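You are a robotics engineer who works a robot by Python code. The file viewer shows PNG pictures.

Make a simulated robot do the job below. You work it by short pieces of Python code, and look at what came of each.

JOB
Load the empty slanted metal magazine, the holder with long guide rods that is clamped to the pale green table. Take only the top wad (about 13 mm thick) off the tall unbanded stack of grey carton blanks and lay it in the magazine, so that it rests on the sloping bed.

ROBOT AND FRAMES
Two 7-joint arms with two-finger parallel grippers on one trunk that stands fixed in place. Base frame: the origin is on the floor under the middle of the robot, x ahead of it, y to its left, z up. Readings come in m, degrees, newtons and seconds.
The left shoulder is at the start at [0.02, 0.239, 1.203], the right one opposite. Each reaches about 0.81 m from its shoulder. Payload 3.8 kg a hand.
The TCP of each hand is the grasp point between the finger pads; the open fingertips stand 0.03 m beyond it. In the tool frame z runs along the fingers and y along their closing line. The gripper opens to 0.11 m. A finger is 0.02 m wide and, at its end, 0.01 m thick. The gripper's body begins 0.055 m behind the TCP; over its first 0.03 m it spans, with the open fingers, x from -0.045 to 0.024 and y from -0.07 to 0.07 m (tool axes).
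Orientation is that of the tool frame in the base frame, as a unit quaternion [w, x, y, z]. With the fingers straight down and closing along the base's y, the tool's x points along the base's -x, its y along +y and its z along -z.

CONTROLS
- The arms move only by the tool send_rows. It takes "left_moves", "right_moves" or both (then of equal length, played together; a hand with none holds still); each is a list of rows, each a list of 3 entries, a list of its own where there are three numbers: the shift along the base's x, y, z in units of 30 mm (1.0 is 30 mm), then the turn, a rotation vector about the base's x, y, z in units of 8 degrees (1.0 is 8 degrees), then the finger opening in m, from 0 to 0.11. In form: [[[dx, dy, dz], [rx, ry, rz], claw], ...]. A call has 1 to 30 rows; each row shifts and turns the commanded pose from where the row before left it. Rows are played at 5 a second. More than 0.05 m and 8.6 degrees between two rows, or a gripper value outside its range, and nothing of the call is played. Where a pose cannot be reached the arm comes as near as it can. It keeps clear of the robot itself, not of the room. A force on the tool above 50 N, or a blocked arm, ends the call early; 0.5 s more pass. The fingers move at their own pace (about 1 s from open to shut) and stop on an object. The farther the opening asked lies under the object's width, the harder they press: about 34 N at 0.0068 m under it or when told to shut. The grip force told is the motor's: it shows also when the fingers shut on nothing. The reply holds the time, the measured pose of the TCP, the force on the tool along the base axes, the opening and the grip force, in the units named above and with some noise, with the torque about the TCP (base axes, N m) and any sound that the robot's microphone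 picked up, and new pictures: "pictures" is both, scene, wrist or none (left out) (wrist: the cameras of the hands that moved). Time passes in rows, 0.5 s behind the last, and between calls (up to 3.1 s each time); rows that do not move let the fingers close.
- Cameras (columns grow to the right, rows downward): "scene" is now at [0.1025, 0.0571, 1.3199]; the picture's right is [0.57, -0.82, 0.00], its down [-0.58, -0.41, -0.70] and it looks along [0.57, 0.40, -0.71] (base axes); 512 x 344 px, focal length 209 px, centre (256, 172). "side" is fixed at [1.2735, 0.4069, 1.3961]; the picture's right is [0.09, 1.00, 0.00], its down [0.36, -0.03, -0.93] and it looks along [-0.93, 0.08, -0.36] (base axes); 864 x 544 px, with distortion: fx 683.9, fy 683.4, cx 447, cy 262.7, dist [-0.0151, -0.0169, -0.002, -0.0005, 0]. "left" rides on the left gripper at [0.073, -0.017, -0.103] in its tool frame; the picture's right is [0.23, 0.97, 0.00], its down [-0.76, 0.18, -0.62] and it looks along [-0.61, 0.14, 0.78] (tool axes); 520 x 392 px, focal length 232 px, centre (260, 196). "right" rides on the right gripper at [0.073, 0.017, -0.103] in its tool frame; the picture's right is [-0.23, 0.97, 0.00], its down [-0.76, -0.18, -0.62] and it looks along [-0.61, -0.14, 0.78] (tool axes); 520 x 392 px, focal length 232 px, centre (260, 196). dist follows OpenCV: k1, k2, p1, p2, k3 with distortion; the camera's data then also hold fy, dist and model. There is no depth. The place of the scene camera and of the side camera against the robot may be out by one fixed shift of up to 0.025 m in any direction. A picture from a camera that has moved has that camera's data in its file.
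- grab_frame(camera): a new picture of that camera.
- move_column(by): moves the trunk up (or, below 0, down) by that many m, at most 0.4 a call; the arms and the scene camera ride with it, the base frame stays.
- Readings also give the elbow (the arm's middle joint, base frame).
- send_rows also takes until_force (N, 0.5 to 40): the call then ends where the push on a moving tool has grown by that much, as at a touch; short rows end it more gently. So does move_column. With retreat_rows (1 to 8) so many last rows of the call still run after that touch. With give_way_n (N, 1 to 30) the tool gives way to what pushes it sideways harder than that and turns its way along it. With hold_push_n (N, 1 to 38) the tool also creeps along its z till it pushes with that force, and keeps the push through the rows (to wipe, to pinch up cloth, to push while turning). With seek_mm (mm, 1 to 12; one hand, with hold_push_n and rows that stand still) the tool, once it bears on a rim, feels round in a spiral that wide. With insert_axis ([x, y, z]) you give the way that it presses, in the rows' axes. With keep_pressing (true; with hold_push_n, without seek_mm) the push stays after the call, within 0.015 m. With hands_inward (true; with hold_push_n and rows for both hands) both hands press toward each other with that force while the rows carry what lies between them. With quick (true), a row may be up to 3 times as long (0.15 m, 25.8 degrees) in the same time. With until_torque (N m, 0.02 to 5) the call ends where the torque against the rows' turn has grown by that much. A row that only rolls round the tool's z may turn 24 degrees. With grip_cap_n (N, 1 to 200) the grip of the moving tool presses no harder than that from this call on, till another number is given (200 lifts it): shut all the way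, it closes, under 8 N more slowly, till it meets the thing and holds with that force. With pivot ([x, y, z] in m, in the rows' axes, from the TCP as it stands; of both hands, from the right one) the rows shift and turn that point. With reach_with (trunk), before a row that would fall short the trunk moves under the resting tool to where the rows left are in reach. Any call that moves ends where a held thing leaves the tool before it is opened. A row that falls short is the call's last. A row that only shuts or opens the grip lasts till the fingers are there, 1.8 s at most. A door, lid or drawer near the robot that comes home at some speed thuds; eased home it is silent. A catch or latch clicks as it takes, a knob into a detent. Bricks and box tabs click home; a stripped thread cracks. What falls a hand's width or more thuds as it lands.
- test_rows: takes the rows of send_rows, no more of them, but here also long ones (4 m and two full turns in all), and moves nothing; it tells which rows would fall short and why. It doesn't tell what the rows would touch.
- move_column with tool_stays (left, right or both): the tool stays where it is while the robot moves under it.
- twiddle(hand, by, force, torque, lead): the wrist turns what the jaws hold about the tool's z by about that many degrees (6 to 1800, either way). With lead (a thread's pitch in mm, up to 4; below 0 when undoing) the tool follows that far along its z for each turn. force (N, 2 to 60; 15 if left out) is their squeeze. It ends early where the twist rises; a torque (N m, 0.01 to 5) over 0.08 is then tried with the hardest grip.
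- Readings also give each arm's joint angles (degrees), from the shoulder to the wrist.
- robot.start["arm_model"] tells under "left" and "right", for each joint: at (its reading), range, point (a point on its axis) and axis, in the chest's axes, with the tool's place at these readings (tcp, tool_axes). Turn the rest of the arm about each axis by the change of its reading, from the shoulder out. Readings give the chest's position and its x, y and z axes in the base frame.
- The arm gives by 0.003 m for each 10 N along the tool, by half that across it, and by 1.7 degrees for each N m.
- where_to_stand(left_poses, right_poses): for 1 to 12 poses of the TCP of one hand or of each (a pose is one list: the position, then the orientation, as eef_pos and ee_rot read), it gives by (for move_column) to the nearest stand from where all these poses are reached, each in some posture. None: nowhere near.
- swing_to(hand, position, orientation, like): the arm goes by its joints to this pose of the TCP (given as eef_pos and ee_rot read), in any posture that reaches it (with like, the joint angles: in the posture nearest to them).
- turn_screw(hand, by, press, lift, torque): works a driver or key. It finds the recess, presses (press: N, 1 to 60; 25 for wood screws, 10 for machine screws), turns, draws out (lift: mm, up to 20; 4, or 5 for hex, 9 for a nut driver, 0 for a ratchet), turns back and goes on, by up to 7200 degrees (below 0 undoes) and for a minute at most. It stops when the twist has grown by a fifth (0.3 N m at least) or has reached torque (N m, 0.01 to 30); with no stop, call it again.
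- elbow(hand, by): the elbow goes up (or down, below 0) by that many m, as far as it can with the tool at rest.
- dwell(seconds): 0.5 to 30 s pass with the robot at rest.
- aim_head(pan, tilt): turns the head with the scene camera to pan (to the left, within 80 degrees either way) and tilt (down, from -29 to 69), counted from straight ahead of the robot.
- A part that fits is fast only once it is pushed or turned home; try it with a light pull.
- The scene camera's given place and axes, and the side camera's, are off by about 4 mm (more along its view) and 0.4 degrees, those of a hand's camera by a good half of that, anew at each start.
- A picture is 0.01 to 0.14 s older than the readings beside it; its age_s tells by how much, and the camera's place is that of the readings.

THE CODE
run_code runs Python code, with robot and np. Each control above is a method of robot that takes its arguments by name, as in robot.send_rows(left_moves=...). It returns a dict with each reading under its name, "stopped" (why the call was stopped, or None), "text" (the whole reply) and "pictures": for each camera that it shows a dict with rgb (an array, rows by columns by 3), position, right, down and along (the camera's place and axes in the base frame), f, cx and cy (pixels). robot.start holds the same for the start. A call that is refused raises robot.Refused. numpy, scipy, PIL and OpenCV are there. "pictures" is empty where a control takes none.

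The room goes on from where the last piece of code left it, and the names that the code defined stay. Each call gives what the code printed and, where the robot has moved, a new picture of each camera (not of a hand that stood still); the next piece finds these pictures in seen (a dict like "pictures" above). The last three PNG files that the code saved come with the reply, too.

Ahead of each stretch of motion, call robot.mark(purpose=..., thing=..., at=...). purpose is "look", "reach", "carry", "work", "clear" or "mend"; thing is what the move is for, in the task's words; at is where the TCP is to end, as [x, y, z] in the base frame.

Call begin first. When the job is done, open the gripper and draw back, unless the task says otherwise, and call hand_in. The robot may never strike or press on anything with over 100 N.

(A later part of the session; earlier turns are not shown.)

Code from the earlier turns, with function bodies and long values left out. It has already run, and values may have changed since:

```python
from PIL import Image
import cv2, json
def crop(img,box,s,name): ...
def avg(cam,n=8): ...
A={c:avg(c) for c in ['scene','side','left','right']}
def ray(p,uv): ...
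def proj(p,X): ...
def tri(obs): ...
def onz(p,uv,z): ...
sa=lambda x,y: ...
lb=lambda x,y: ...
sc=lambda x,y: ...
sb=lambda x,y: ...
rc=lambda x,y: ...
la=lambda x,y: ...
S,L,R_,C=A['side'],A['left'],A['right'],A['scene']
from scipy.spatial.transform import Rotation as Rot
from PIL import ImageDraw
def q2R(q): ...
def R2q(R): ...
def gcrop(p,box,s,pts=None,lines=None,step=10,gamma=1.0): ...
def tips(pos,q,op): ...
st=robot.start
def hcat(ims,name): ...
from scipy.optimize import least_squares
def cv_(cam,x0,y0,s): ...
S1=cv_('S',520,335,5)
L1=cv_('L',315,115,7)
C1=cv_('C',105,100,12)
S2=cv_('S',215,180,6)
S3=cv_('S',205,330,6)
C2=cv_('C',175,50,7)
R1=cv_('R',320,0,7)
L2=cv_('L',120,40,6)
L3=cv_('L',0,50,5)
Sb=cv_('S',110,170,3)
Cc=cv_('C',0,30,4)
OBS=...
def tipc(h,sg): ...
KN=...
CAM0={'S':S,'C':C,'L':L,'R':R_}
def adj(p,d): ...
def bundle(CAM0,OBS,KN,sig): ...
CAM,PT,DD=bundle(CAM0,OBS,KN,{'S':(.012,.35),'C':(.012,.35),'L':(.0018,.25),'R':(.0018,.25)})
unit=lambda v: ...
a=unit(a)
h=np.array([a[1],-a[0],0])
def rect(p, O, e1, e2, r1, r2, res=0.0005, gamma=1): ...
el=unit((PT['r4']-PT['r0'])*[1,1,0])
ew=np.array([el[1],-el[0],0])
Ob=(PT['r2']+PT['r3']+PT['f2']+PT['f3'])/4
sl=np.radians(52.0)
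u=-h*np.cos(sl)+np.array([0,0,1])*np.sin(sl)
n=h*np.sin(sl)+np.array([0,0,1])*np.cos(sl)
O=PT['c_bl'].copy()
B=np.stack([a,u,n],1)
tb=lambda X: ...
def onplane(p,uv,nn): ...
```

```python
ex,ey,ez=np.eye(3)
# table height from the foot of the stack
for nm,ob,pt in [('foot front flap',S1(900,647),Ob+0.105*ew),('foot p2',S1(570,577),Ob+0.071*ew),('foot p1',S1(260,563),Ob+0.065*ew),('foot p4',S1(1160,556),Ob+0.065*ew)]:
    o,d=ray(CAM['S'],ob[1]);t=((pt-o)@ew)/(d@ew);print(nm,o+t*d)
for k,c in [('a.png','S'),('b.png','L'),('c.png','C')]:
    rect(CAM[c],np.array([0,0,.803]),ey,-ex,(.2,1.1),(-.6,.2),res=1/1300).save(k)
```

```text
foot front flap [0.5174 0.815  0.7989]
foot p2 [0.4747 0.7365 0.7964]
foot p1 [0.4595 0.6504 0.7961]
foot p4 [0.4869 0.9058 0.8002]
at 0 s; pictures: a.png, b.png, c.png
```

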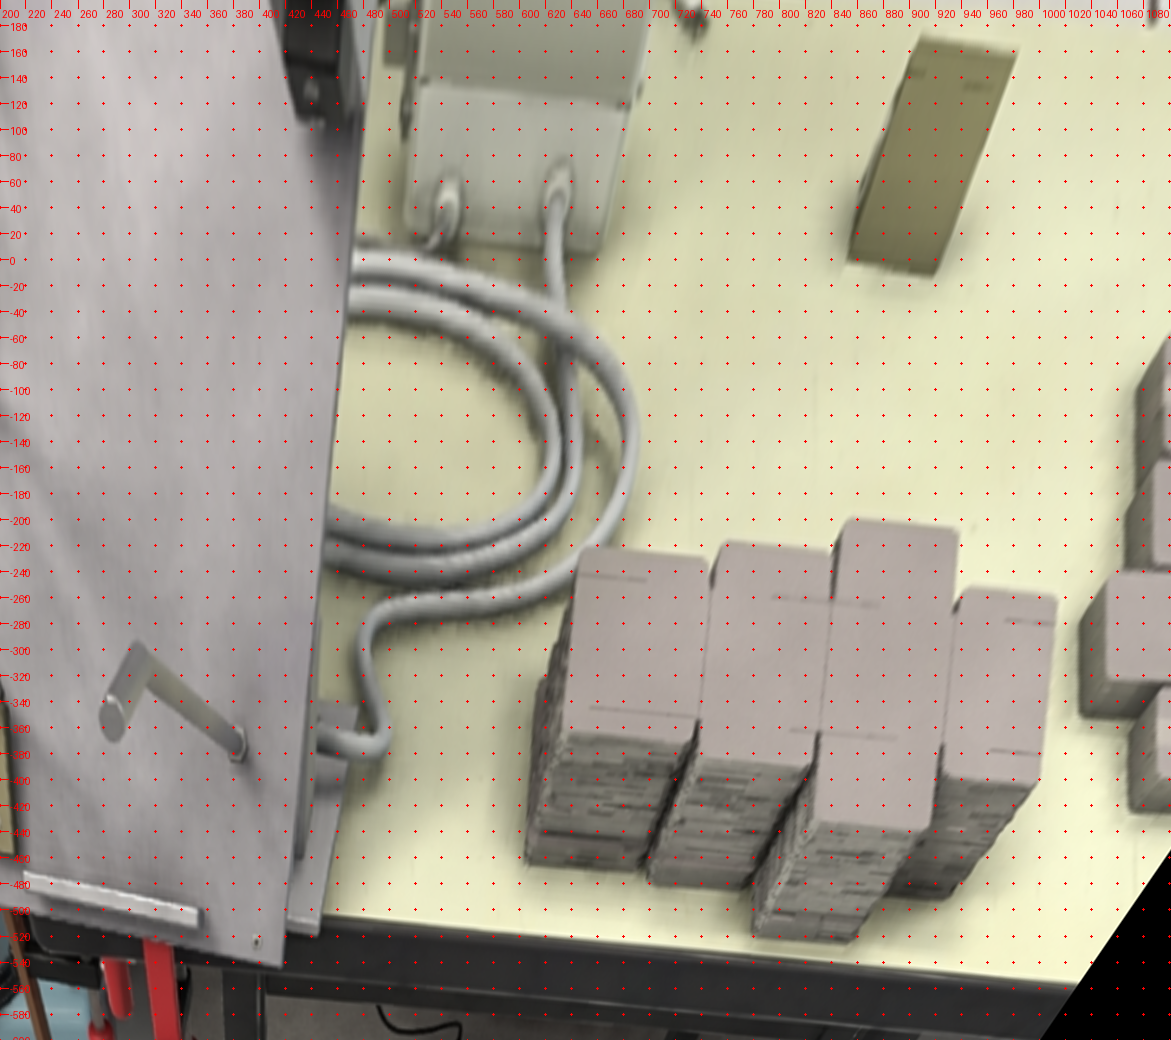

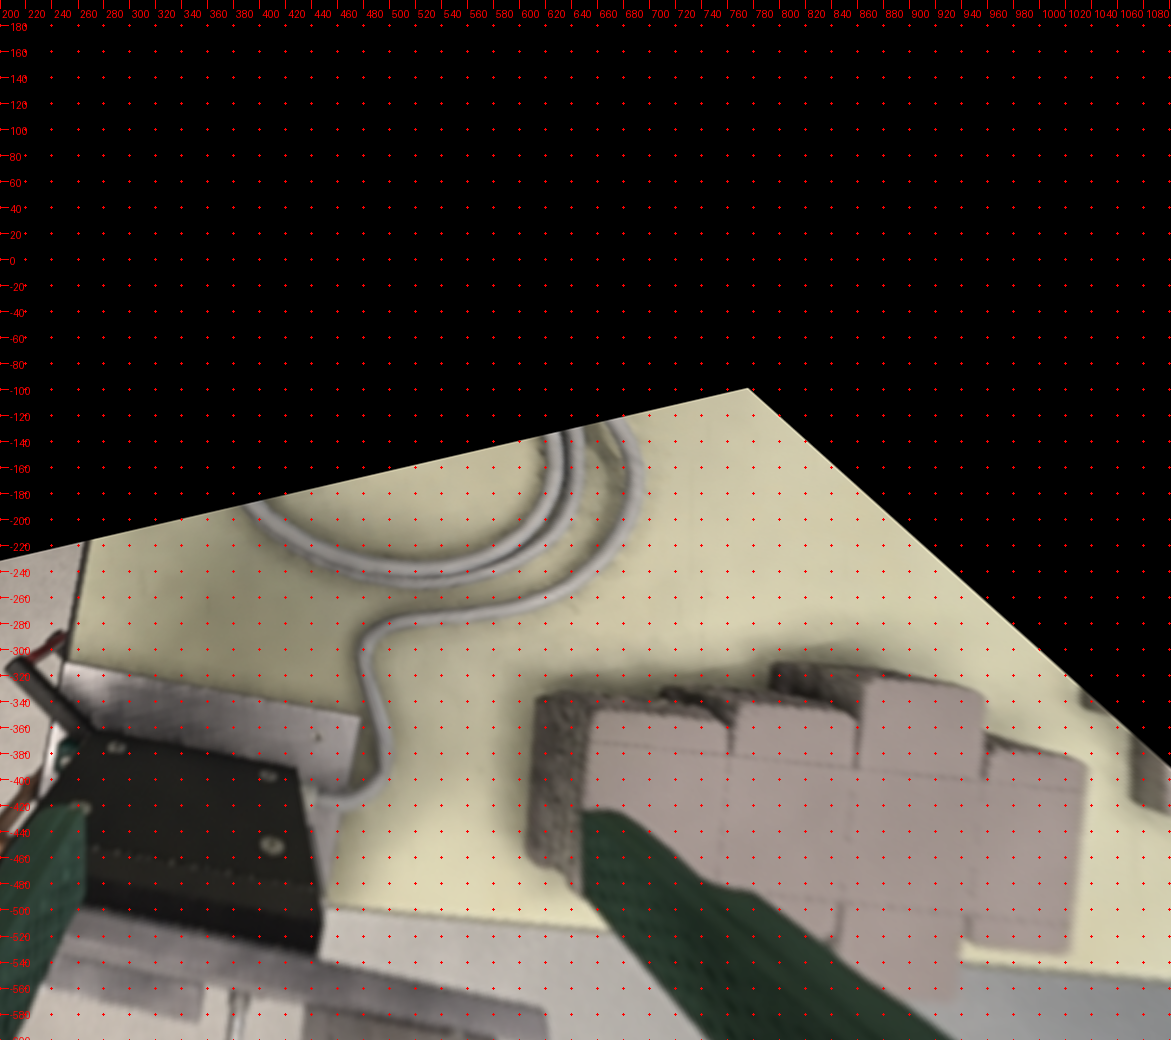

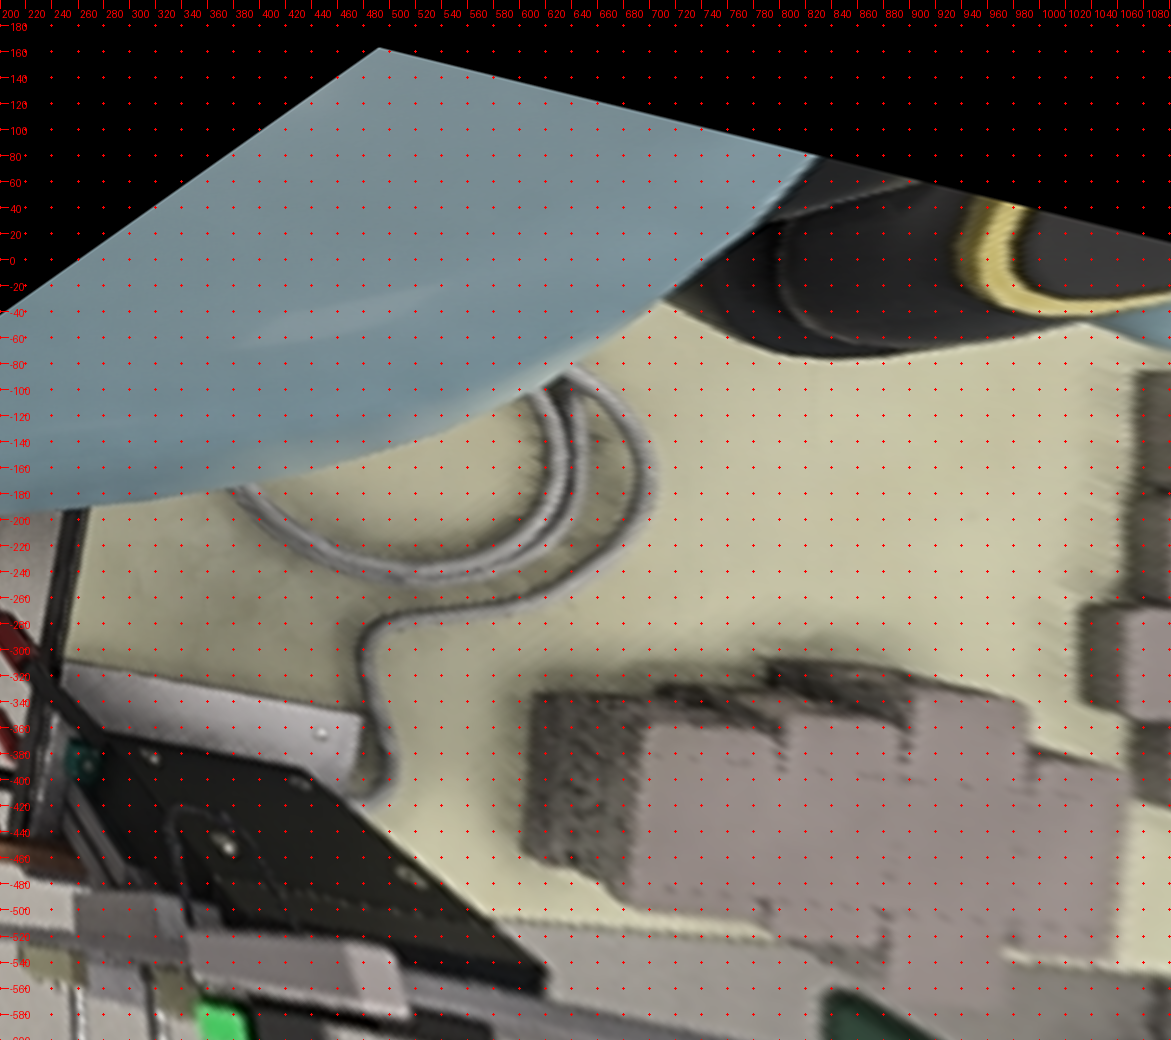

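```python
AM=st['arm_model']['left'];Q0=np.radians(AM['at']);JP=np.array(AM['point']);JA=np.array([unit(v) for v in AM['axis']]);JR=np.radians(AM['range'])
T0=np.array(AM['tcp']);U_,_,V_=np.linalg.svd(np.array(AM['tool_axes']).T);R0=U_@V_
def fk(q,cz=1.2029):
    R=np.eye(3);t=np.zeros(3);pts=[];axs=[]
    for i in range(7):
        pts.append(R@JP[i]+t);axs.append(R@JA[i])
        Ri=Rot.from_rotvec(JA[i]*(q[i]-Q0[i])).as_matrix()
        t=R@(JP[i]-Ri@JP[i])+t;R=R@Ri
    c=np.array([-0.0006,0.0005,cz])
    return R@T0+t+c,R@R0,np.array(pts)+c,np.array(axs)
def ik(p,R,q,cz=1.2029,w=1e-3):
    def f(x):
        P_,R_1,_,_=fk(x,cz);return np.r_[(P_-p)*10,Rot.from_matrix(R_1@R.T).as_rotvec(),w*(x-q)]
    s=least_squares(f,np.clip(q,JR[:,0]+1e-4,JR[:,1]-1e-4),bounds=(JR[:,0],JR[:,1]))
    return s.x,np.linalg.norm(s.fun[:3])/10,np.degrees(np.linalg.norm(s.fun[3:6]))
def toolR(z,y):
    z=unit(z);y=unit(np.array(y)-z*(z@y));return np.stack([np.cross(y,z),y,z],1)
def rz(d): return Rot.from_euler('z',d,degrees=True).as_matrix()
def poseR(yaw,pitch):
    # fingers toward yaw, pitched down by pitch; closing line in that upright plane
    d=np.array([np.cos(np.radians(yaw)),np.sin(np.radians(yaw)),0]);p=np.radians(pitch)
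    return toolR(d*np.cos(p)-ez*np.sin(p),d*np.sin(p)+ez*np.cos(p))
def rows_from(poses,p0,R0_):
    rows=[];p,R=np.array(p0),R0_
    for P_,R1_,op in poses:
        rows.append([((P_-p)/0.03).tolist(),(np.degrees(Rot.from_matrix(R1_@R.T).as_rotvec())/8).tolist(),float(op)]);p,R=P_,R1_
    return rows
fb=lambda v:O+B@np.array(v)
t=np.radians(12)
Rpush=toolR(ew*np.sin(t)-ez*np.cos(t),el)
Ppush=Ob-0.19*el+0.085*ew;Ppush[2]=0.888
Rpin=poseR(55,8);Ppin=np.array([0.29,0.66,0.895])
Rpl=toolR(-u,n)
keys=[(np.array([.3,.6,1.12]),Rpush,0),(Ppush,Rpush,0),(Ppush-0.12*ew,rz(-25)@Rpush,0),(np.array([.27,.62,.95]),poseR(55,50),.05),(Ppin,Rpin,.09),(Ppin+[0,0,.3],poseR(45,15),0),(np.array([.5,.5,1.3]),poseR(10,40),0),(fb([.127,.343,.36]),Rpl,0),(fb([.127,.343,.025]),Rpl,0)]
q=Q0.copy()
for P_,R1_,_ in keys:
    q,e,ea=ik(P_,R1_,q);pts=fk(q)[2];print(P_,np.round(np.degrees(q)),round(e,4),round(ea,1),'elbow',pts[3],'wrist',pts[5])
r=robot.test_rows(left_moves=rows_from(keys,st['left_eef_pos'],q2R(st['left_ee_rot'])))
print(r['text']);print(r.keys())
```

```text
[0.3  0.6  1.12] [ 56. 107. -48.  99. 103. -86. -10.] 0.0 0.0 elbow [-0.0305  0.5541  1.2601] wrist [0.2607 0.6042 1.3059]
[0.4779 0.635  0.888 ] [ 58.  63. -60.  46.  84. -70. -27.] 0.0 0.0 elbow [0.1719 0.5142 1.1252] wrist [0.4387 0.6392 1.0739]
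[0.3586 0.6478 0.888 ] [ 46.  85. -66.  70. 104. -62. -52.] 0.0 0.0 elbow [0.0655 0.5586 1.1747] wrist [0.3248 0.6682 1.0739]
[0.27 0.62 0.95] [ 58. 111. -89. 123.  35. -54.   6.] 0.0 0.0 elbow [-0.0541  0.5511  1.2503] wrist [0.2    0.5199 1.0955]
[0.29  0.66  0.895] [  43.   90. -103.  106.  -25.  -81.   56.] 0.0 0.0 elbow [0.0354 0.5616 1.1761] wrist [0.1821 0.5059 0.9214]
[0.29  0.66  1.195] [ 29. 140. -60. 128.   4. -39.  41.] 0.0 0.0 elbow [-0.0791  0.4663  1.4118] wrist [0.1602 0.5302 1.2442]
[0.5 0.5 1.3] [ -4. 123.  14.  94. 102. -49. -62.] 0.0 0.0 elbow [0.0621 0.5061 1.3813] wrist [0.3567 0.4747 1.4222]
[0.6034 0.2808 1.3079] [-38. 147.  44.  71. 125. -57. -78.] 0.0 0.0 elbow [0.208  0.3976 1.4132] wrist [0.4892 0.3061 1.4577]
[0.3457 0.338  1.1017] [-38.  82.  54. 144.  76. -73. -53.] 0.0 0.0 elbow [0.0209 0.562  1.1765] wrist [0.2315 0.3633 1.2514]
every row is in reach
dict_keys(['stopped', 'text', 'every row is in reach', 'pictures'])
at 0 s; pictures: scene, side
```

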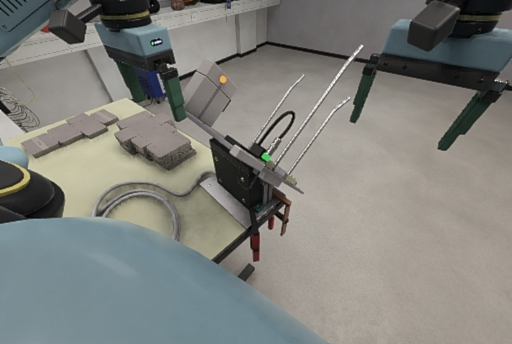

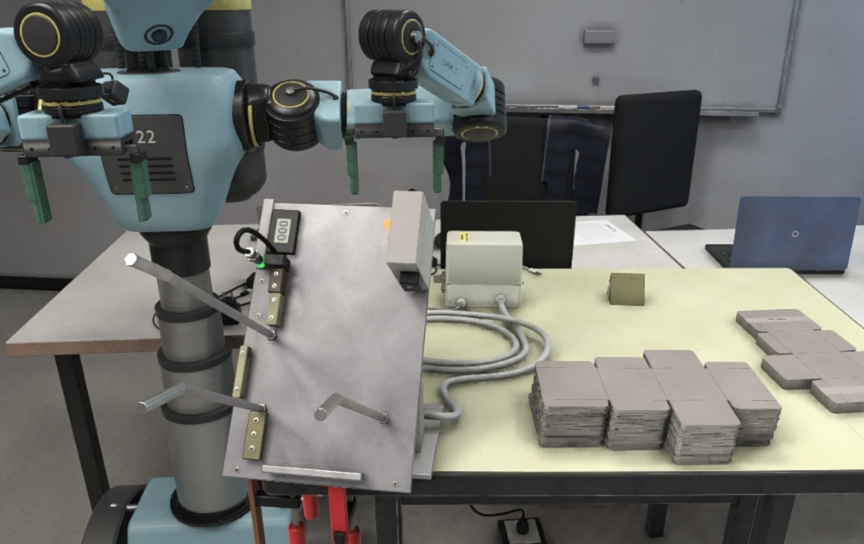

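```python
from scipy.interpolate import CubicSpline, PchipInterpolator
from scipy.spatial.transform import RotationSpline
def path(wps,vmax=0.035,wmax=7.0,nmin=3,ramp=0.2):
    Pp=np.array([w[0] for w in wps]);Rr=Rot.from_matrix(np.array([w[1] for w in wps]));Op=np.array([w[2] for w in wps])
    d=[max(np.linalg.norm(Pp[i+1]-Pp[i])/vmax,np.degrees((Rr[i+1]*Rr[i].inv()).magnitude())/wmax,0.3) for i in range(len(wps)-1)]
    s=np.r_[0,np.cumsum(d)];ps=PchipInterpolator(s,Pp) if len(wps)>2 else CubicSpline(s,Pp)
    rv=(Rr*Rr[0].inv()).as_rotvec();rs=PchipInterpolator(s,rv)
    ss=np.linspace(0,s[-1],400);PP=ps(ss);RR=Rot.from_rotvec(rs(ss))*Rr[0]
    c=np.r_[0,np.cumsum(np.maximum(np.maximum(np.linalg.norm(np.diff(PP,axis=0),axis=1)/vmax,np.degrees((RR[1:]*RR[:-1].inv()).magnitude())/wmax),1e-6))]
    N=max(nmin,int(np.ceil(c[-1]/(1-ramp))))
    tt=np.linspace(0,1,2001);v=np.minimum(1,np.minimum(tt,1-tt)/ramp+1e-9);g=np.cumsum(v);g=(g-g[0])/(g[-1]-g[0])
    si=np.interp(np.interp(np.arange(1,N+1)/N,tt,g)*c[-1],c,ss)
    return [(ps(x),(Rot.from_rotvec(rs(x))*Rr[0]).as_matrix(),float(np.interp(x,s,Op))) for x in si]
def dbox(X,lo,hi): return np.linalg.norm(np.maximum(np.maximum(np.array(lo)-X,X-np.array(hi)),0),axis=1)
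def dseg(X,p,q):
    p=np.array(p);d=np.array(q)-p;t=np.clip((X-p)@d/(d@d),0,1);return np.linalg.norm(X-p-t[:,None]*d,axis=1)
BOX={'plate':([0,0,-.008],[.25,.384,0]),'box':([.2125,.262,0],[.249,.362,.118]),'lamp':([.203,.312,.098],[.213,.327,.113]),'bar':([.059,.010,0],[.19,.0185,.022]),'b':([.027,.024,0],[.0515,.084,.014]),'p':([.002,.101,0],[.014,.17,.018]),'q':([.03,.2,0],[.049,.283,.019]),'sensor':([.015,.283,0],[.051,.302,.031]),'counter':([0,.304,0],[.054,.372,.011]),'lead':([.005,.28,0],[.04,.305,.135]),'under':([.07,.05,-.13],[.225,.27,-.008])}
ROD={'A':[([.039,.188,0],[.0385,.1875,.357])],'B':[([.0425,.089,0],[.044,.0885,.235]),([.044,.0885,.235],[.0394,.0645,.294])],'C':[([.2065,.089,0],[.2075,.09,.246]),([.2075,.09,.246],[.2128,.0694,.31])]}
def dmag(X,r=0):
    Y=(X-O)@B;out={k:(dbox(Y,*v)-r).min() for k,v in BOX.items()}
    for k,v in ROD.items(): out[k]=min((dseg(Y,*s_)-.005-r).min() for s_ in v)
    return out
def grid(lo,hi,st_=.01): return np.stack(np.meshgrid(*[np.linspace(l,h_,max(2,int((h_-l)/st_)+1)) for l,h_ in zip(lo,hi)]),-1).reshape(-1,3)
BODY=np.vstack([grid([-.045,-.07,-.085],[.024,.07,-.055]),grid([-.045,-.07,-.125],[.035,.07,-.085]),grid([.03,-.045,-.135],[.095,.012,-.085])])
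def handpts(P_,R1_,op):
    F=np.vstack([grid([-.01,op/2,.005],[.01,op/2+.01,.03],.005),grid([-.01,op/2,-.055],[.01,op/2+.015,.005],.005)]);F=np.vstack([F,F*[1,-1,1]])
    return P_+F@R1_.T,P_+BODY@R1_.T
def mn(d): k=min(d,key=d.get);return '%s %.3f'%(k,d[k])
def check(poses,q,cz=1.2029,wad=None):
    for P_,R1_,op in poses:
        q,e,ea=ik(P_,R1_,q,cz);pts=fk(q,cz)[2];F,Bd=handpts(P_,R1_,op)
        arm=np.vstack([np.linspace(pts[1],pts[3],12),np.linspace(pts[3],pts[5],12),np.linspace(pts[5],P_-.13*R1_[:,2],4)])
        print(np.round(P_,3),'q',np.round(np.degrees(q)).astype(int),'e%.3f'%e,'| fing',mn(dmag(F)),'z%.3f'%F[:,2].min(),'| body',mn(dmag(Bd)),'z%.3f'%Bd[:,2].min(),'| arm',mn(dmag(arm,.05)),'' if wad is None else '| wad '+mn(dmag(P_+wad@R1_.T))+' z%.3f'%(P_+wad@R1_.T)[:,2].min())
cur=(np.array(st['left_eef_pos']),q2R(st['left_ee_rot']),0.11)
Phov=Ob-0.19*el+0.083*ew;Phov[2]=0.93
pl=path([cur,(np.array([.285,.54,1.14]),toolR(ew*np.sin(.08)-ez*np.cos(.08),ey),.06),(np.array([.40,.63,1.03]),Rpush,0),(Phov,Rpush,0)])
check(pl,Q0)
print(robot.test_rows(left_moves=rows_from(pl,*cur[:2]))['text'])
```

```text
[0.272 0.418 1.16 ] q [  52   90  -22  125  108 -114   38] e0.000 | fing plate 0.022 z1.130 | body plate 0.096 z1.214 | arm plate 0.127 
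[0.272 0.434 1.159] q [  52   95  -24  123  108 -111   33] e0.000 | fing plate 0.024 z1.129 | body plate 0.096 z1.214 | arm plate 0.128 
[0.273 0.461 1.157] q [  52  100  -29  120  107 -106   26] e0.000 | fing plate 0.027 z1.127 | body plate 0.095 z1.211 | arm plate 0.127 
[0.277 0.495 1.152] q [  53  103  -33  115  106 -102   18] e0.000 | fing plate 0.029 z1.121 | body plate 0.090 z1.205 | arm plate 0.125 
[0.282 0.529 1.144] q [ 53 105 -37 110 104 -98  11] e0.000 | fing plate 0.032 z1.113 | body plate 0.084 z1.196 | arm plate 0.126 
[0.293 0.559 1.131] q [ 53 105 -40 105 102 -95   4] e0.000 | fing plate 0.054 z1.100 | body plate 0.075 z1.183 | arm plate 0.126 
[0.312 0.582 1.113] q [ 52 102 -42  99 100 -91  -1] e0.000 | fing plate 0.078 z1.082 | body plate 0.069 z1.164 | arm plate 0.122 
[0.334 0.6   1.094] q [ 51  99 -43  93  97 -89  -6] e0.000 | fing plate 0.102 z1.062 | body plate 0.070 z1.144 | arm plate 0.120 
[0.358 0.615 1.072] q [ 50  94 -43  88  94 -87 -10] e0.000 | fing plate 0.124 z1.041 | body plate 0.079 z1.122 | arm plate 0.120 
[0.382 0.625 1.049] q [ 50  89 -43  82  91 -85 -13] e0.000 | fing plate 0.144 z1.018 | body plate 0.092 z1.098 | arm plate 0.123 
[0.405 0.631 1.024] q [ 51  83 -44  76  87 -84 -16] e0.000 | fing plate 0.158 z0.993 | body plate 0.100 z1.073 | arm plate 0.123 
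[0.427 0.633 0.997] q [ 52  78 -45  70  84 -83 -18] e0.000 | fing plate 0.165 z0.966 | body plate 0.106 z1.046 | arm plate 0.105 
[0.448 0.634 0.97 ] q [ 53  72 -46  63  81 -81 -20] e0.000 | fing plate 0.171 z0.938 | body plate 0.112 z1.019 | arm plate 0.087 
[0.464 0.635 0.948] q [ 54  68 -47  57  79 -80 -23] e0.000 | fing plate 0.175 z0.916 | body plate 0.116 z0.997 | arm plate 0.073 
[0.473 0.635 0.934] q [ 55  65 -47  53  78 -79 -24] e0.000 | fing plate 0.178 z0.903 | body plate 0.118 z0.983 | arm plate 0.064 
[0.476 0.635 0.93 ] q [ 56  64 -47  51  77 -78 -25] e0.000 | fing plate 0.178 z0.899 | body plate 0.119 z0.979 | arm plate 0.061 
every row is in reach
at 0 s; pictures: scene, side
```

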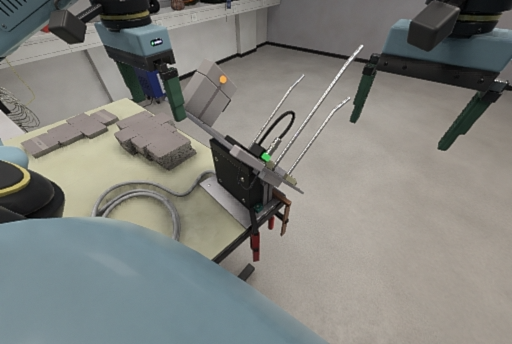

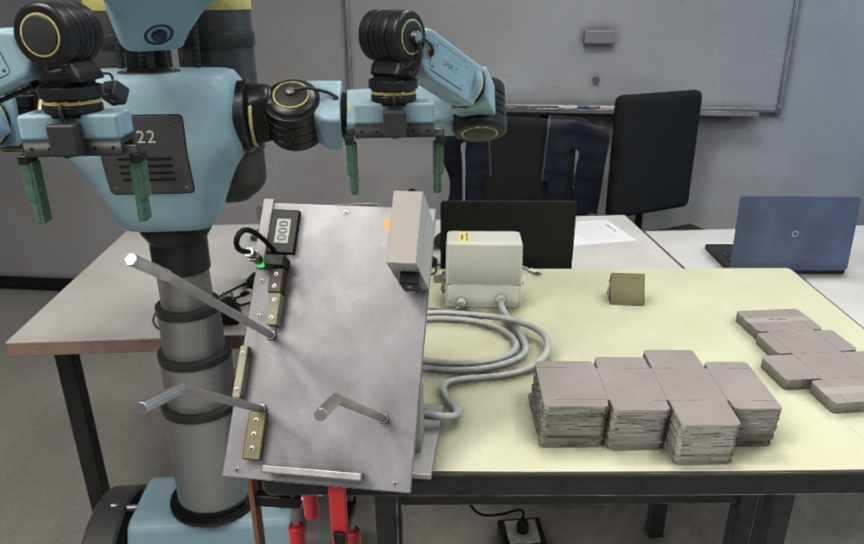

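```python
CMD={'p':np.array(st['left_eef_pos']),'R':q2R(st['left_ee_rot']),'op':0.11}
LOG=[]
def now(): return (CMD['p'].copy(),CMD['R'].copy(),CMD['op'])
def show(r):
    for k in ['stopped','time_s','left_eef_pos','left_ee_rot','left_wrist_force','left_torque','left_opening','left_finger_force','left_joint angles','left_elbow','chest position']: print(k,r.get(k))
    print([l for l in r['text'].split('\n') if not any(l.startswith(s) for s in('left_','right_','time_s','chest','trunk','head'))])
def go(pl,**kw):
    global last
    r=robot.send_rows(left_moves=rows_from(pl,CMD['p'],CMD['R']),pictures='both',**kw)
    if r['stopped'] is None: CMD.update(p=pl[-1][0],R=pl[-1][1],op=pl[-1][2])
    else: CMD.update(p=np.array(r['left_eef_pos']),R=q2R(r['left_ee_rot']),op=pl[-1][2])
    last=r;LOG.append(r);show(r)
    print('err mm',(np.array(r['left_eef_pos'])-pl[-1][0])*1000,'deg',np.degrees(Rot.from_matrix(q2R(r['left_ee_rot'])@pl[-1][1].T).as_rotvec()))
    return r
pl=path([now(),(np.array([.28,.545,1.15]),toolR(ew*np.sin(.08)-ez*np.cos(.08),ey),.055),(np.array([.40,.632,1.035]),Rpush,0),(Phov,Rpush,0)])
robot.mark(purpose='reach',thing='top wad of carton blanks',at=Phov.tolist())
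r=go(pl)
```

```text
stopped None
time_s 3.8
left_eef_pos [0.4754, 0.6337, 0.9287]
left_ee_rot [0.103, 0.051, 0.993, -0.006]
left_wrist_force [1.0, 0.4, 0.0]
left_torque [0.0, -0.01, -0.01]
left_opening 0.0
left_finger_force 26.6
left_joint angles [53.0, 63.2, -42.4, 51.6, 74.4, -79.8, -24.9]
left_elbow [0.1645, 0.5167, 1.1235]
chest position [-0.0006, 0.0002, 1.2029]
["left joints allow a turn about the tool's z of: [140.0, -200.0]"]
err mm [-0.5358 -1.5343 -1.3   ] deg [-0.0645  0.1597  0.2387]
at 4 s; pictures: scene, left, side
```

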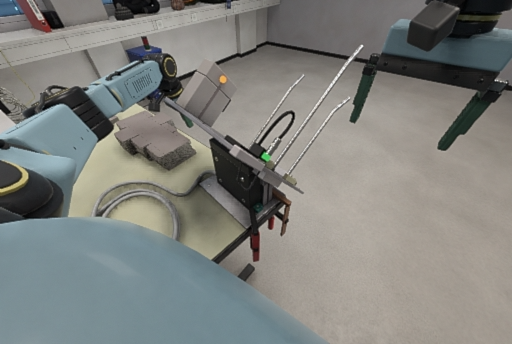

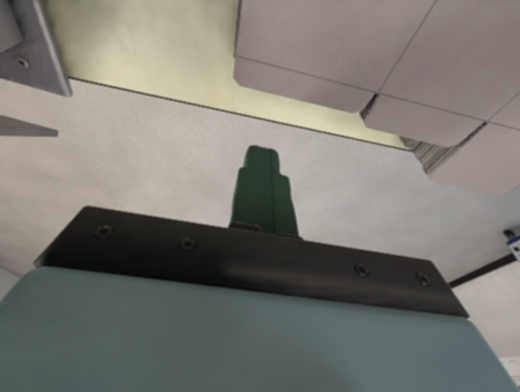

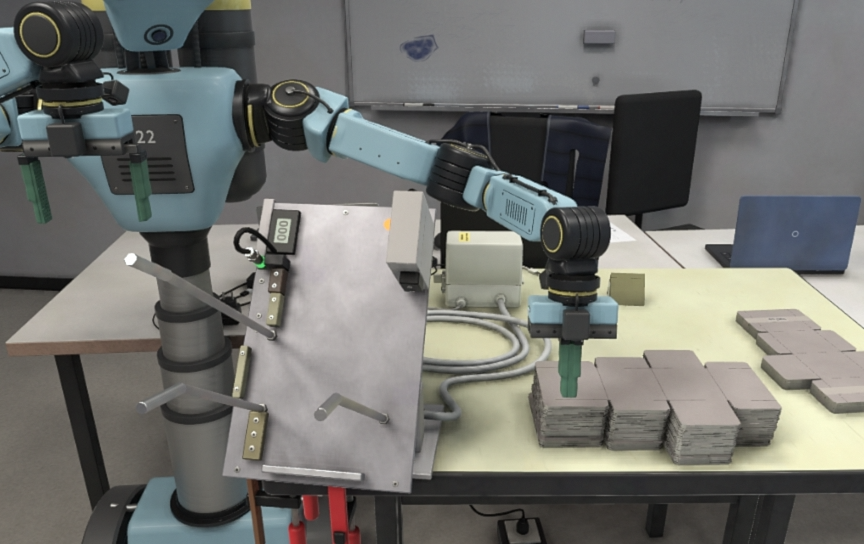

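```python
def fixS(p): 
    q=dict(CAM['S']);q['rgb']=p['rgb'];return q
Lh=seen['left'];Sh=fixS(seen['side'])
r=robot.dwell(seconds=0.5) if False else None
print(Lh['position'])
gcrop(Lh,(220,0,520,200),4,pts=[PT['f1'],PT['f2'],Ob-.22*el+.0445*ew],lines=tips(last['left_eef_pos'],last['left_ee_rot'],0)).save('a.png')
gcrop(Sh,(520,330,640,460),8,lines=tips(last['left_eef_pos'],last['left_ee_rot'],0)).save('b.png')
gcrop(Lh,(0,0,120,150),6,pts=[PT['sc_br'],PT['c_br']]).save('c.png')
```

```text
[0.3826 0.6279 1.0143]
at 4 s; pictures: a.png, b.png, c.png
```

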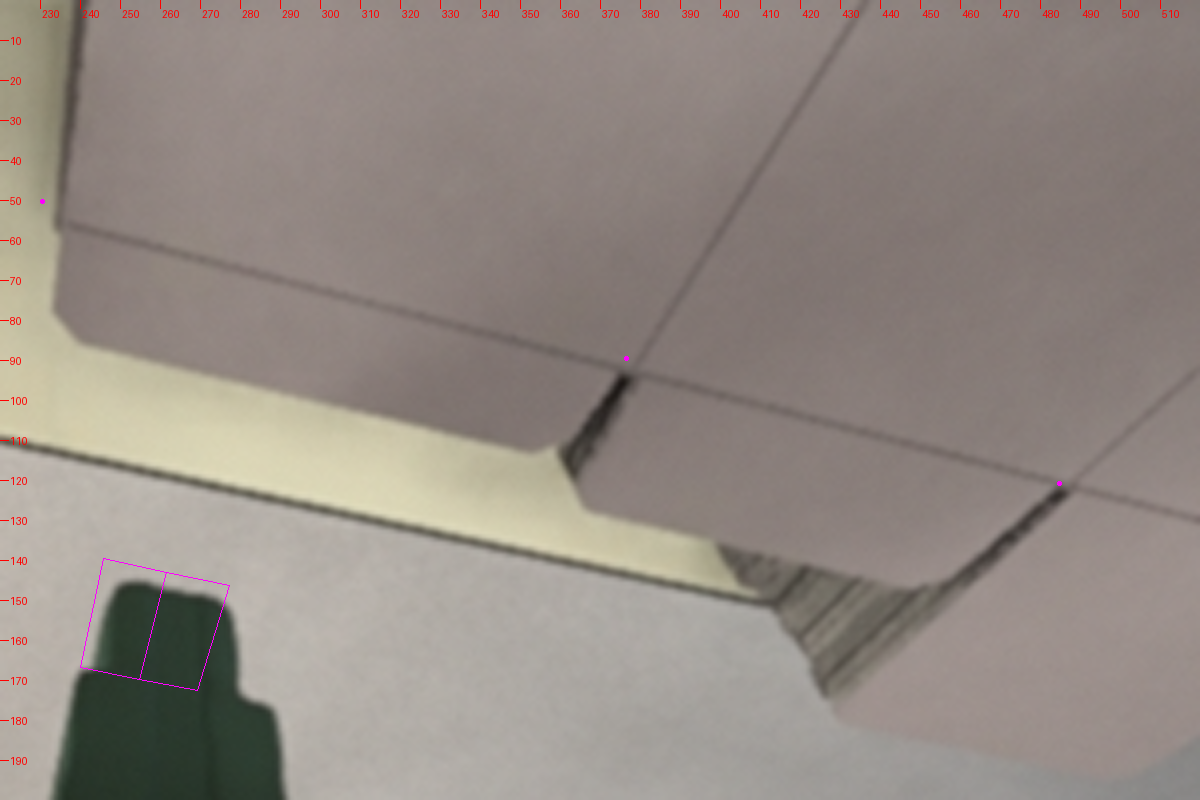

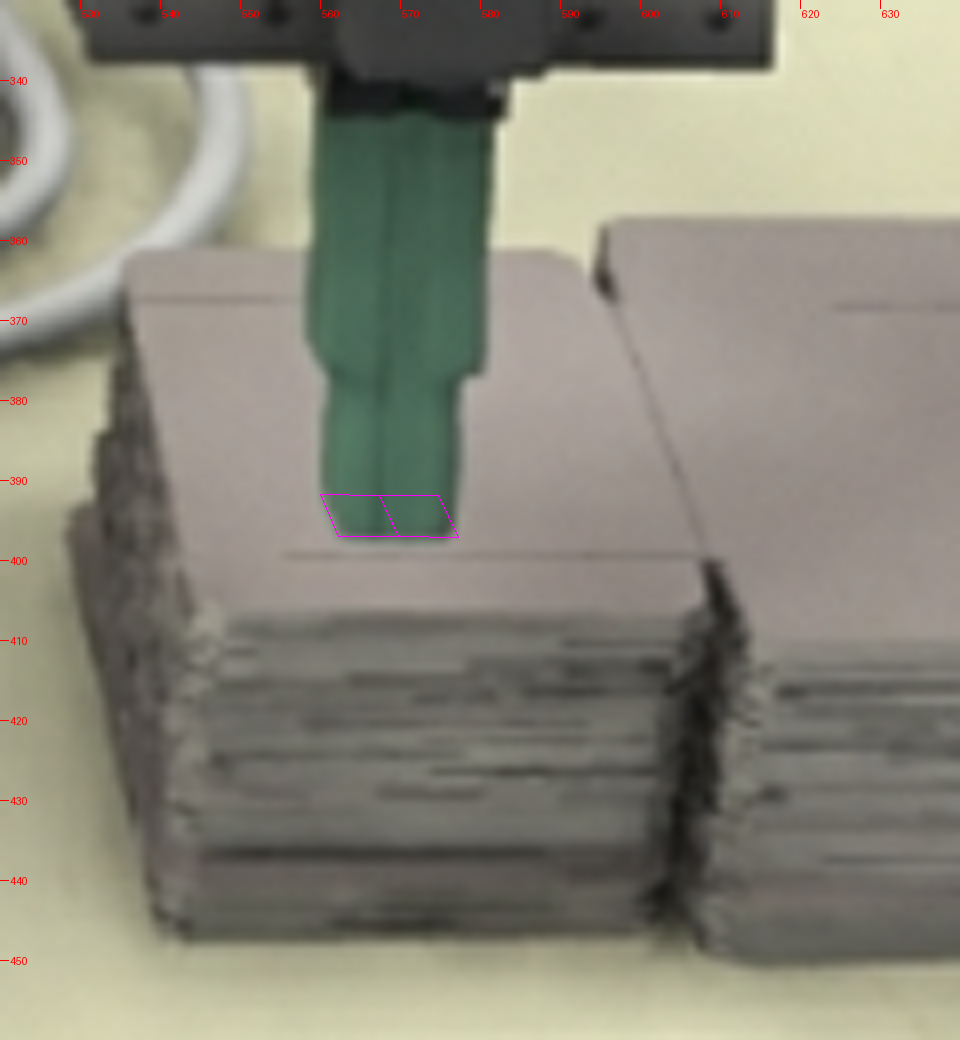

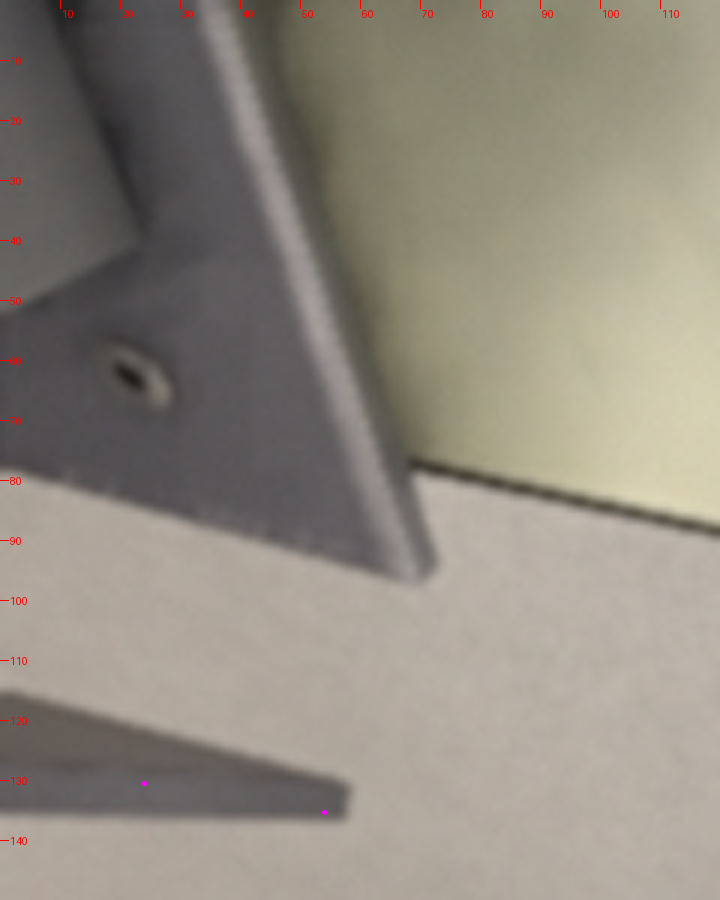

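```python
def adjL(p,d):
    # mount error in the camera's own axes
    M=np.stack([p['right'],p['down'],p['along']],1);return adj(p,np.r_[M@d[:3],M@d[3:]])
def bundle2(CAM0,OBS,KN,flat=()):
    cn=list(CAM0);names=list(OBS);nc=len(cn)
    X0=np.array([tri([(CAM0[c],uv) for c,uv in OBS[n]])[0] for n in names])
    def cams(x):
        D=x[6:6+6*nc].reshape(-1,6)
        return {c:adj(adjL(CAM0[c],x[:6]) if c[0]=='L' else CAM0[c],D[i]) for i,c in enumerate(cn)},D
    def f(x):
        cam,D=cams(x);X=x[6+6*nc:].reshape(-1,3);r=list(x[:3]/.002)+list(x[3:6]/np.radians(.25))
        for i,c in enumerate(cn):
            s_={'S':(.012,.35),'C':(.012,.35),'R':(.002,.25),'L':(.0004,.08)}[c[0]]
            r+=list(D[i,:3]/s_[0])+list(D[i,3:]/np.radians(s_[1]))
        for n_,x_ in zip(names,X):
            for c,uv in OBS[n_]: r+=list((proj(cam[c],x_)[0]-uv)/0.5)
        for x_,c,uv in KN: r+=list((proj(cam[c],x_)[0]-uv)/1.0)
        z=np.array([X[names.index(k),2] for k in flat]);r+=list((z-z.mean())/.0003)
        return np.array(r)
    s=least_squares(f,np.r_[np.zeros(6+6*nc),X0.ravel()],loss='soft_l1',x_scale=0.01)
    cam,D=cams(s.x)
    return cam,dict(zip(names,s.x[6+6*nc:].reshape(-1,3))),dict(zip(cn,D)),s.x[:6]
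CAM0['Lh']=Lh
H1=cv_('Lh',220,0,4);H2=cv_('Lh',0,0,6)
OBS['f0']=[S1(112,321),H1(64,224)];OBS['f1'].append(H1(630,372));OBS['f2'].append(H1(1068,486));OBS['c_br'].append(H2(345,820))
Pm=np.array(last['left_eef_pos']);Rm=q2R(last['left_ee_rot'])
KN.append((Pm+Rm@[-.009,0,.03],'S',(569,397.3)))
flat=['r0','r1','r2','r3','r4','f0','f1','f2','f3','f4']
CAM,PT,DD,ML=bundle2(CAM0,OBS,KN,flat)
print(ML[:3],np.degrees(ML[3:]))
for c in DD: print(c,DD[c][:3],np.degrees(DD[c][3:]))
for k in flat+['c_br','c_bl','rodA','rodB','rodC']: print(k,PT[k],[(c,np.round(proj(CAM[c],PT[k])[0]-uv,1).tolist()) for c,uv in OBS[k]])
for x_,c,uv in KN: print(c,proj(CAM[c],x_)[0]-uv)
print(onz(CAM['Lh'],H1(300,398)[1],PT['f1'][2]),(onz(CAM['Lh'],H1(300,398)[1],PT['f1'][2])-Ob)@ew)
```

```text
[-0.0013  0.0002 -0.0006] [-0.0461 -0.0393  0.1364]
S [-0.0153 -0.0043  0.0017] [-0.0339  0.1434 -0.0051]
C [-0.0181 -0.0008  0.0034] [ 0.3628 -0.0939  0.3568]
L [ 0.0001  0.     -0.0001] [ 0.0105 -0.0119 -0.0037]
R [ 0.0008 -0.0011 -0.    ] [ 0.0118 -0.0725 -0.0046]
Lh [-0.0001 -0.0001  0.0001] [-0.0023  0.0086 -0.0093]
r0 [0.347  0.6198 0.8644] [('S', [-0.2, 0.2]), ('L', [0.2, 0.0])]
r1 [0.3571 0.7131 0.8644] [('S', [0.0, -0.1]), ('L', [-0.0, 0.2]), ('C', [-0.1, 0.5])]
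r2 [0.3656 0.7961 0.8644] [('S', [0.1, -0.0]), ('L', [-0.1, -0.1])]
r3 [0.3738 0.8816 0.8644] [('S', [0.1, -0.2]), ('L', [-0.4, 0.0]), ('C', [-0.7, 0.1])]
r4 [0.3824 0.949  0.8644] [('S', [-0.2, 0.3]), ('L', [0.3, 0.3])]
f0 [0.4369 0.6113 0.8644] [('S', [1.0, 0.1]), ('Lh', [-0.2, -0.1])]
f1 [0.4462 0.7035 0.8644] [('S', [-0.3, 0.1]), ('C', [0.2, -0.3]), ('Lh', [0.1, 0.0])]
f2 [0.4546 0.7873 0.8643] [('S', [0.0, -0.1]), ('L', [-0.2, -0.3]), ('C', [0.1, -0.4]), ('Lh', [0.0, 0.1])]
f3 [0.4629 0.8728 0.8643] [('S', [0.1, -0.4]), ('L', [-0.1, -0.1]), ('C', [0.5, 0.0])]
f4 [0.4721 0.94   0.8644] [('S', [-0.2, 0.4]), ('L', [0.4, 0.1])]
c_br [0.5602 0.4171 0.8158] [('S', [-0.0, 0.1]), ('R', [0.1, 0.0]), ('Lh', [-0.0, -0.0])]
c_bl [0.5059 0.1727 0.8156] [('S', [0.1, -0.0]), ('R', [0.1, -0.0]), ('C', [0.5, 0.1])]
rodA [0.4046 0.235  0.9669] [('S', [-0.8, 0.4]), ('R', [0.4, -0.1])]
rodB [0.4657 0.2252 0.8901] [('S', [0.0, -0.0]), ('R', [-0.0, 0.0])]
rodC [0.4985 0.386  0.8868] [('S', [-0.0, 0.0]), ('L', [0.0, 0.0])]
S [1.6045 0.5576]
S [-1.0331  0.015 ]
S [ 0.8433 -0.4728]
S [-0.9155 -0.5118]
C [0.9386 0.5181]
C [-0.0184  0.8042]
C [ 1.4398 -0.3507]
C [-0.3921 -0.1404]
S [-0.1833 -0.6155]
[0.4581 0.652  0.8644] 0.06348467645114825
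at 4 s; pictures: none, as the robot has not moved
```

```python
el=unit(((PT['r4']-PT['r0'])+(PT['f4']-PT['f0']))*[1,1,0]);ew=np.array([el[1],-el[0],0]);Ob=(PT['r2']+PT['r3']+PT['f2']+PT['f3'])/4
print(Ob,np.degrees(np.arctan2(el[1],el[0])))
P1=Ob-0.19*el+0.076*ew;P1[2]=0.8892
Pm_=Ob-0.19*el+0.081*ew;Pm_[2]=0.90
pl=path([now(),(Pm_,Rpush,0),(P1,Rpush,0)],vmax=0.014)
robot.mark(purpose='reach',thing='top wad of carton blanks',at=P1.tolist())
r=go(pl)
Sh=fixS(r['pictures']['side'])
gcrop(Sh,(520,350,640,460),8,lines=tips(r['left_eef_pos'],r['left_ee_rot'],0)+[[Ob-.22*el+.064*ew-[0,0,dz],Ob-.13*el+.064*ew-[0,0,dz]] for dz in (0,.013,.026)]).save('b.png')
```

```text
[0.4142 0.8344 0.8644] 83.87408812012464
stopped None
time_s 5.1
left_eef_pos [0.4696, 0.6359, 0.889]
left_ee_rot [0.104, 0.051, 0.993, -0.006]
left_wrist_force [-0.2, -0.7, -1.0]
left_torque [0.01, -0.03, -0.01]
left_opening 0.0
left_finger_force 27.0
left_joint angles [48.6, 61.9, -41.9, 49.2, 75.2, -74.9, -26.7]
left_elbow [0.1601, 0.5124, 1.1086]
chest position [-0.0006, 0.0002, 1.2029]
["left joints allow a turn about the tool's z of: [140.0, -200.0]"]
err mm [ 0.0756 -1.5202 -0.2   ] deg [-0.0706  0.0458  0.2394]
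Traceback (most recent call last):
  File "code17", line 9, in <module>
    Sh=fixS(r['pictures']['side'])
            ~~~~~~~~~~~~~^^^^^^^^
KeyError: 'side'
at 5 s; pictures: scene, left, side
```

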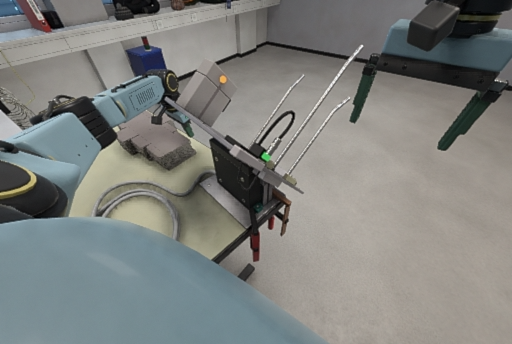

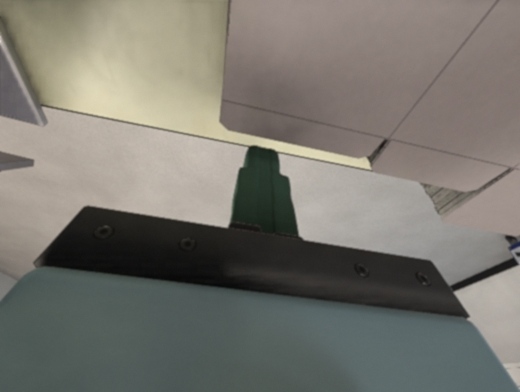

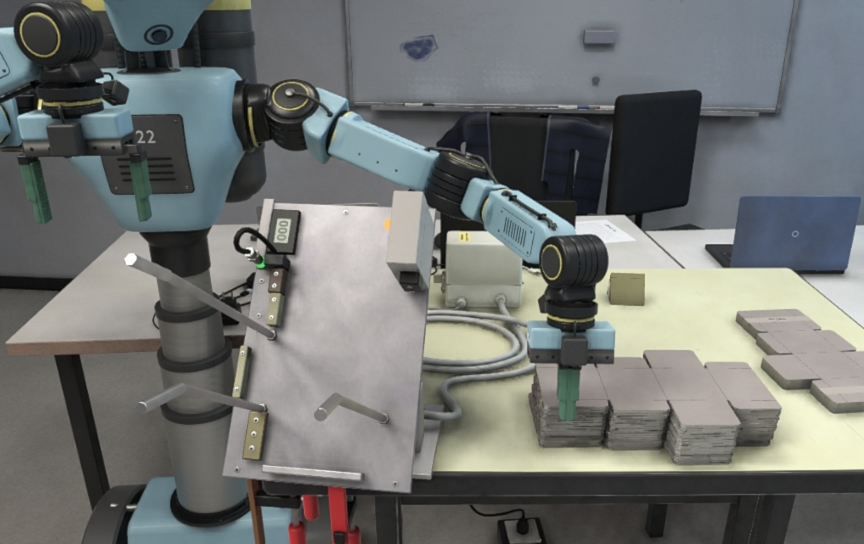

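```python
Cr=Ob+0.027*el
Pc=Ob-0.19*el+0.069*ew;Pc[2]=0.888
def arc(d):
    P_=Cr+rz(-d)@(Pc-Cr);return (P_,rz(-d)@Rpush,0)
pl=path([now(),arc(0),arc(4),arc(8)],vmax=0.009)
robot.mark(purpose='work',thing='top wad of carton blanks',at=arc(29)[0].tolist())
r=go(pl)
Sh=fixS(robot.grab_frame(camera='side')['pictures']['side'])
gcrop(Sh,(500,330,800,480),4).save('b.png')
```

```text
stopped None
time_s 6.8
left_eef_pos [0.4306, 0.6336, 0.8866]
left_ee_rot [0.105, 0.121, 0.987, -0.014]
left_wrist_force [1.1, -0.4, 1.8]
left_torque [-0.06, -0.03, 0.03]
left_opening 0.0
left_finger_force 26.4
left_joint angles [40.4, 70.6, -43.3, 60.4, 84.2, -71.5, -31.2]
left_elbow [0.1204, 0.5353, 1.1195]
chest position [-0.0004, -0.0, 1.2029]
["left joints allow a turn about the tool's z of: [140.0, -200.0]"]
err mm [-0.4692 -0.4133 -1.4   ] deg [-0.1627 -0.1248  0.1356]
at 7 s; pictures: scene, left, side, b.png
```

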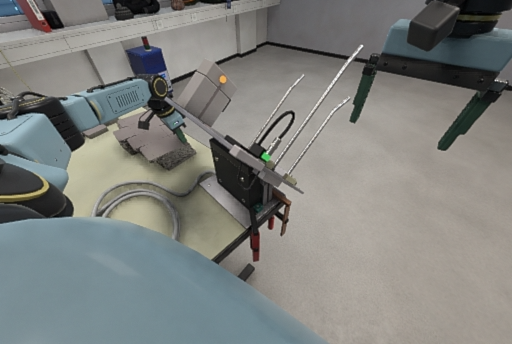

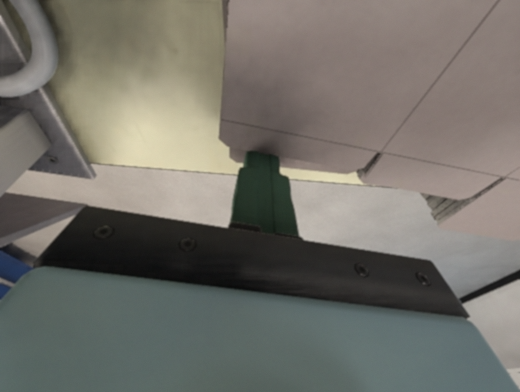

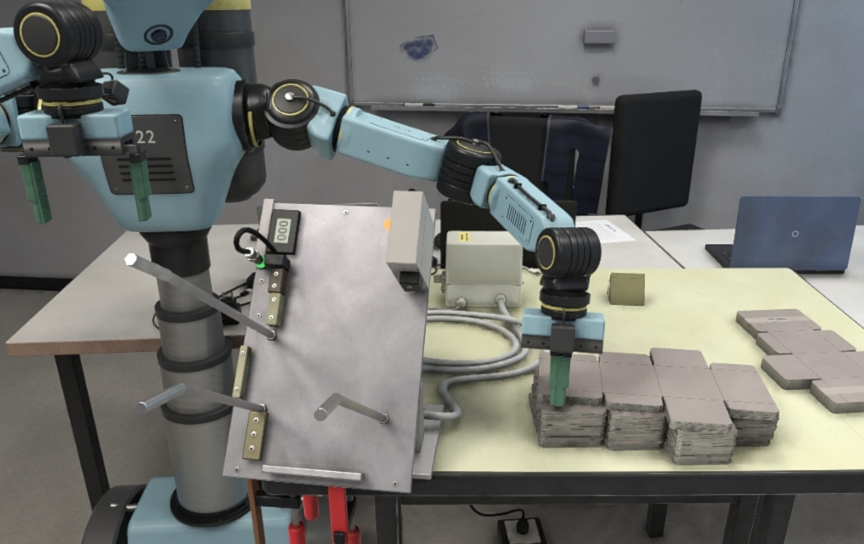

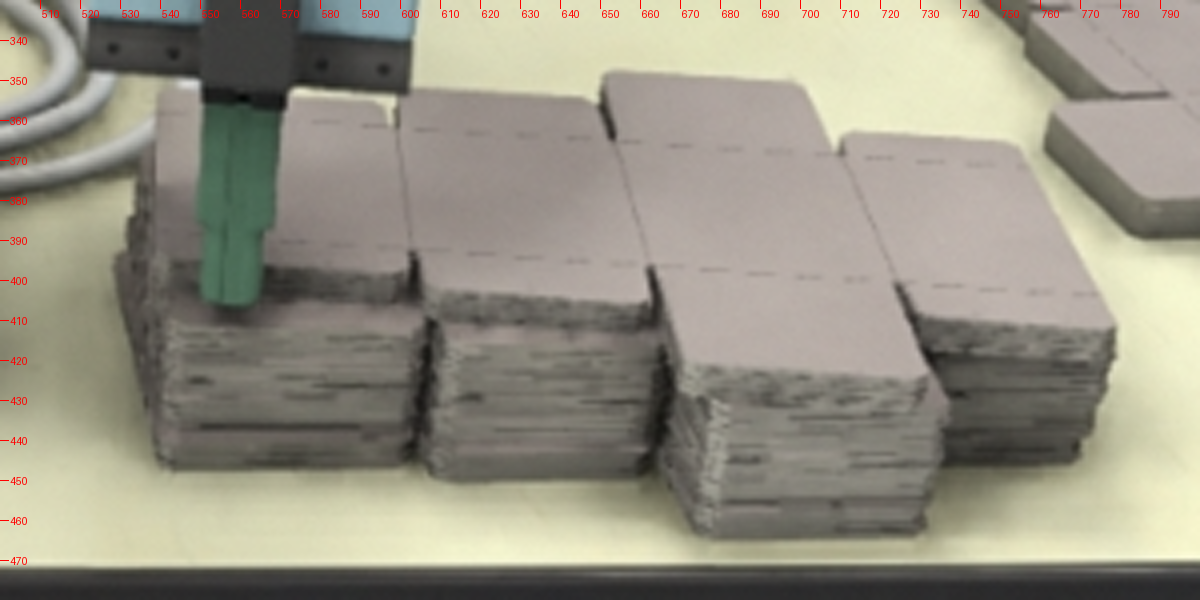

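```python
def outline():
    return np.array([(-220,-58),(-214,-65),(-135,-65),(-128,-58),(-126.5,-44.5),(-124,-72),(-118,-79),(-52,-79),(-46,-72),(-43,-44.5),(-40,-98),(-34,-105),(34,-105),(40,-98),(43,-44.5),(46,-58),(52,-65),(105,-65),(111,-58),(111,58),(105,65),(52,65),(46,58),(43,44.5),(40,98),(34,105),(-34,105),(-40,98),(-43,44.5),(-46,64),(-52,71),(-118,71),(-124,64),(-126.5,44.5),(-128,58),(-135,64),(-214,64),(-220,58),(-220,-58)])/1000
OL=outline()
def ol(c,e_l,e_w,dz=0): return c+OL[:,:1]*e_l+OL[:,1:]*e_w+np.cross(e_w,e_l)*dz
S0=fixS(A['side'])
ims=[gcrop(S0,(520,380,790,470),5,lines=[ol(Ob,el,ew,-.013)]),gcrop(Sh,(520,380,790,470),5,lines=[ol(Ob,el,ew,-.013)]),gcrop(Sh,(520,380,790,470),5)]
o=Image.new('RGB',(1350,1350))
for i,m in enumerate(ims):o.paste(m,(0,450*i))
o.save('a.png')
rect(Sh,Ob,el,-ew,(-.26,.15),(-.14,.14),res=1/3000).save('b.png')
```

```text
at 7 s; pictures: a.png, b.png
```

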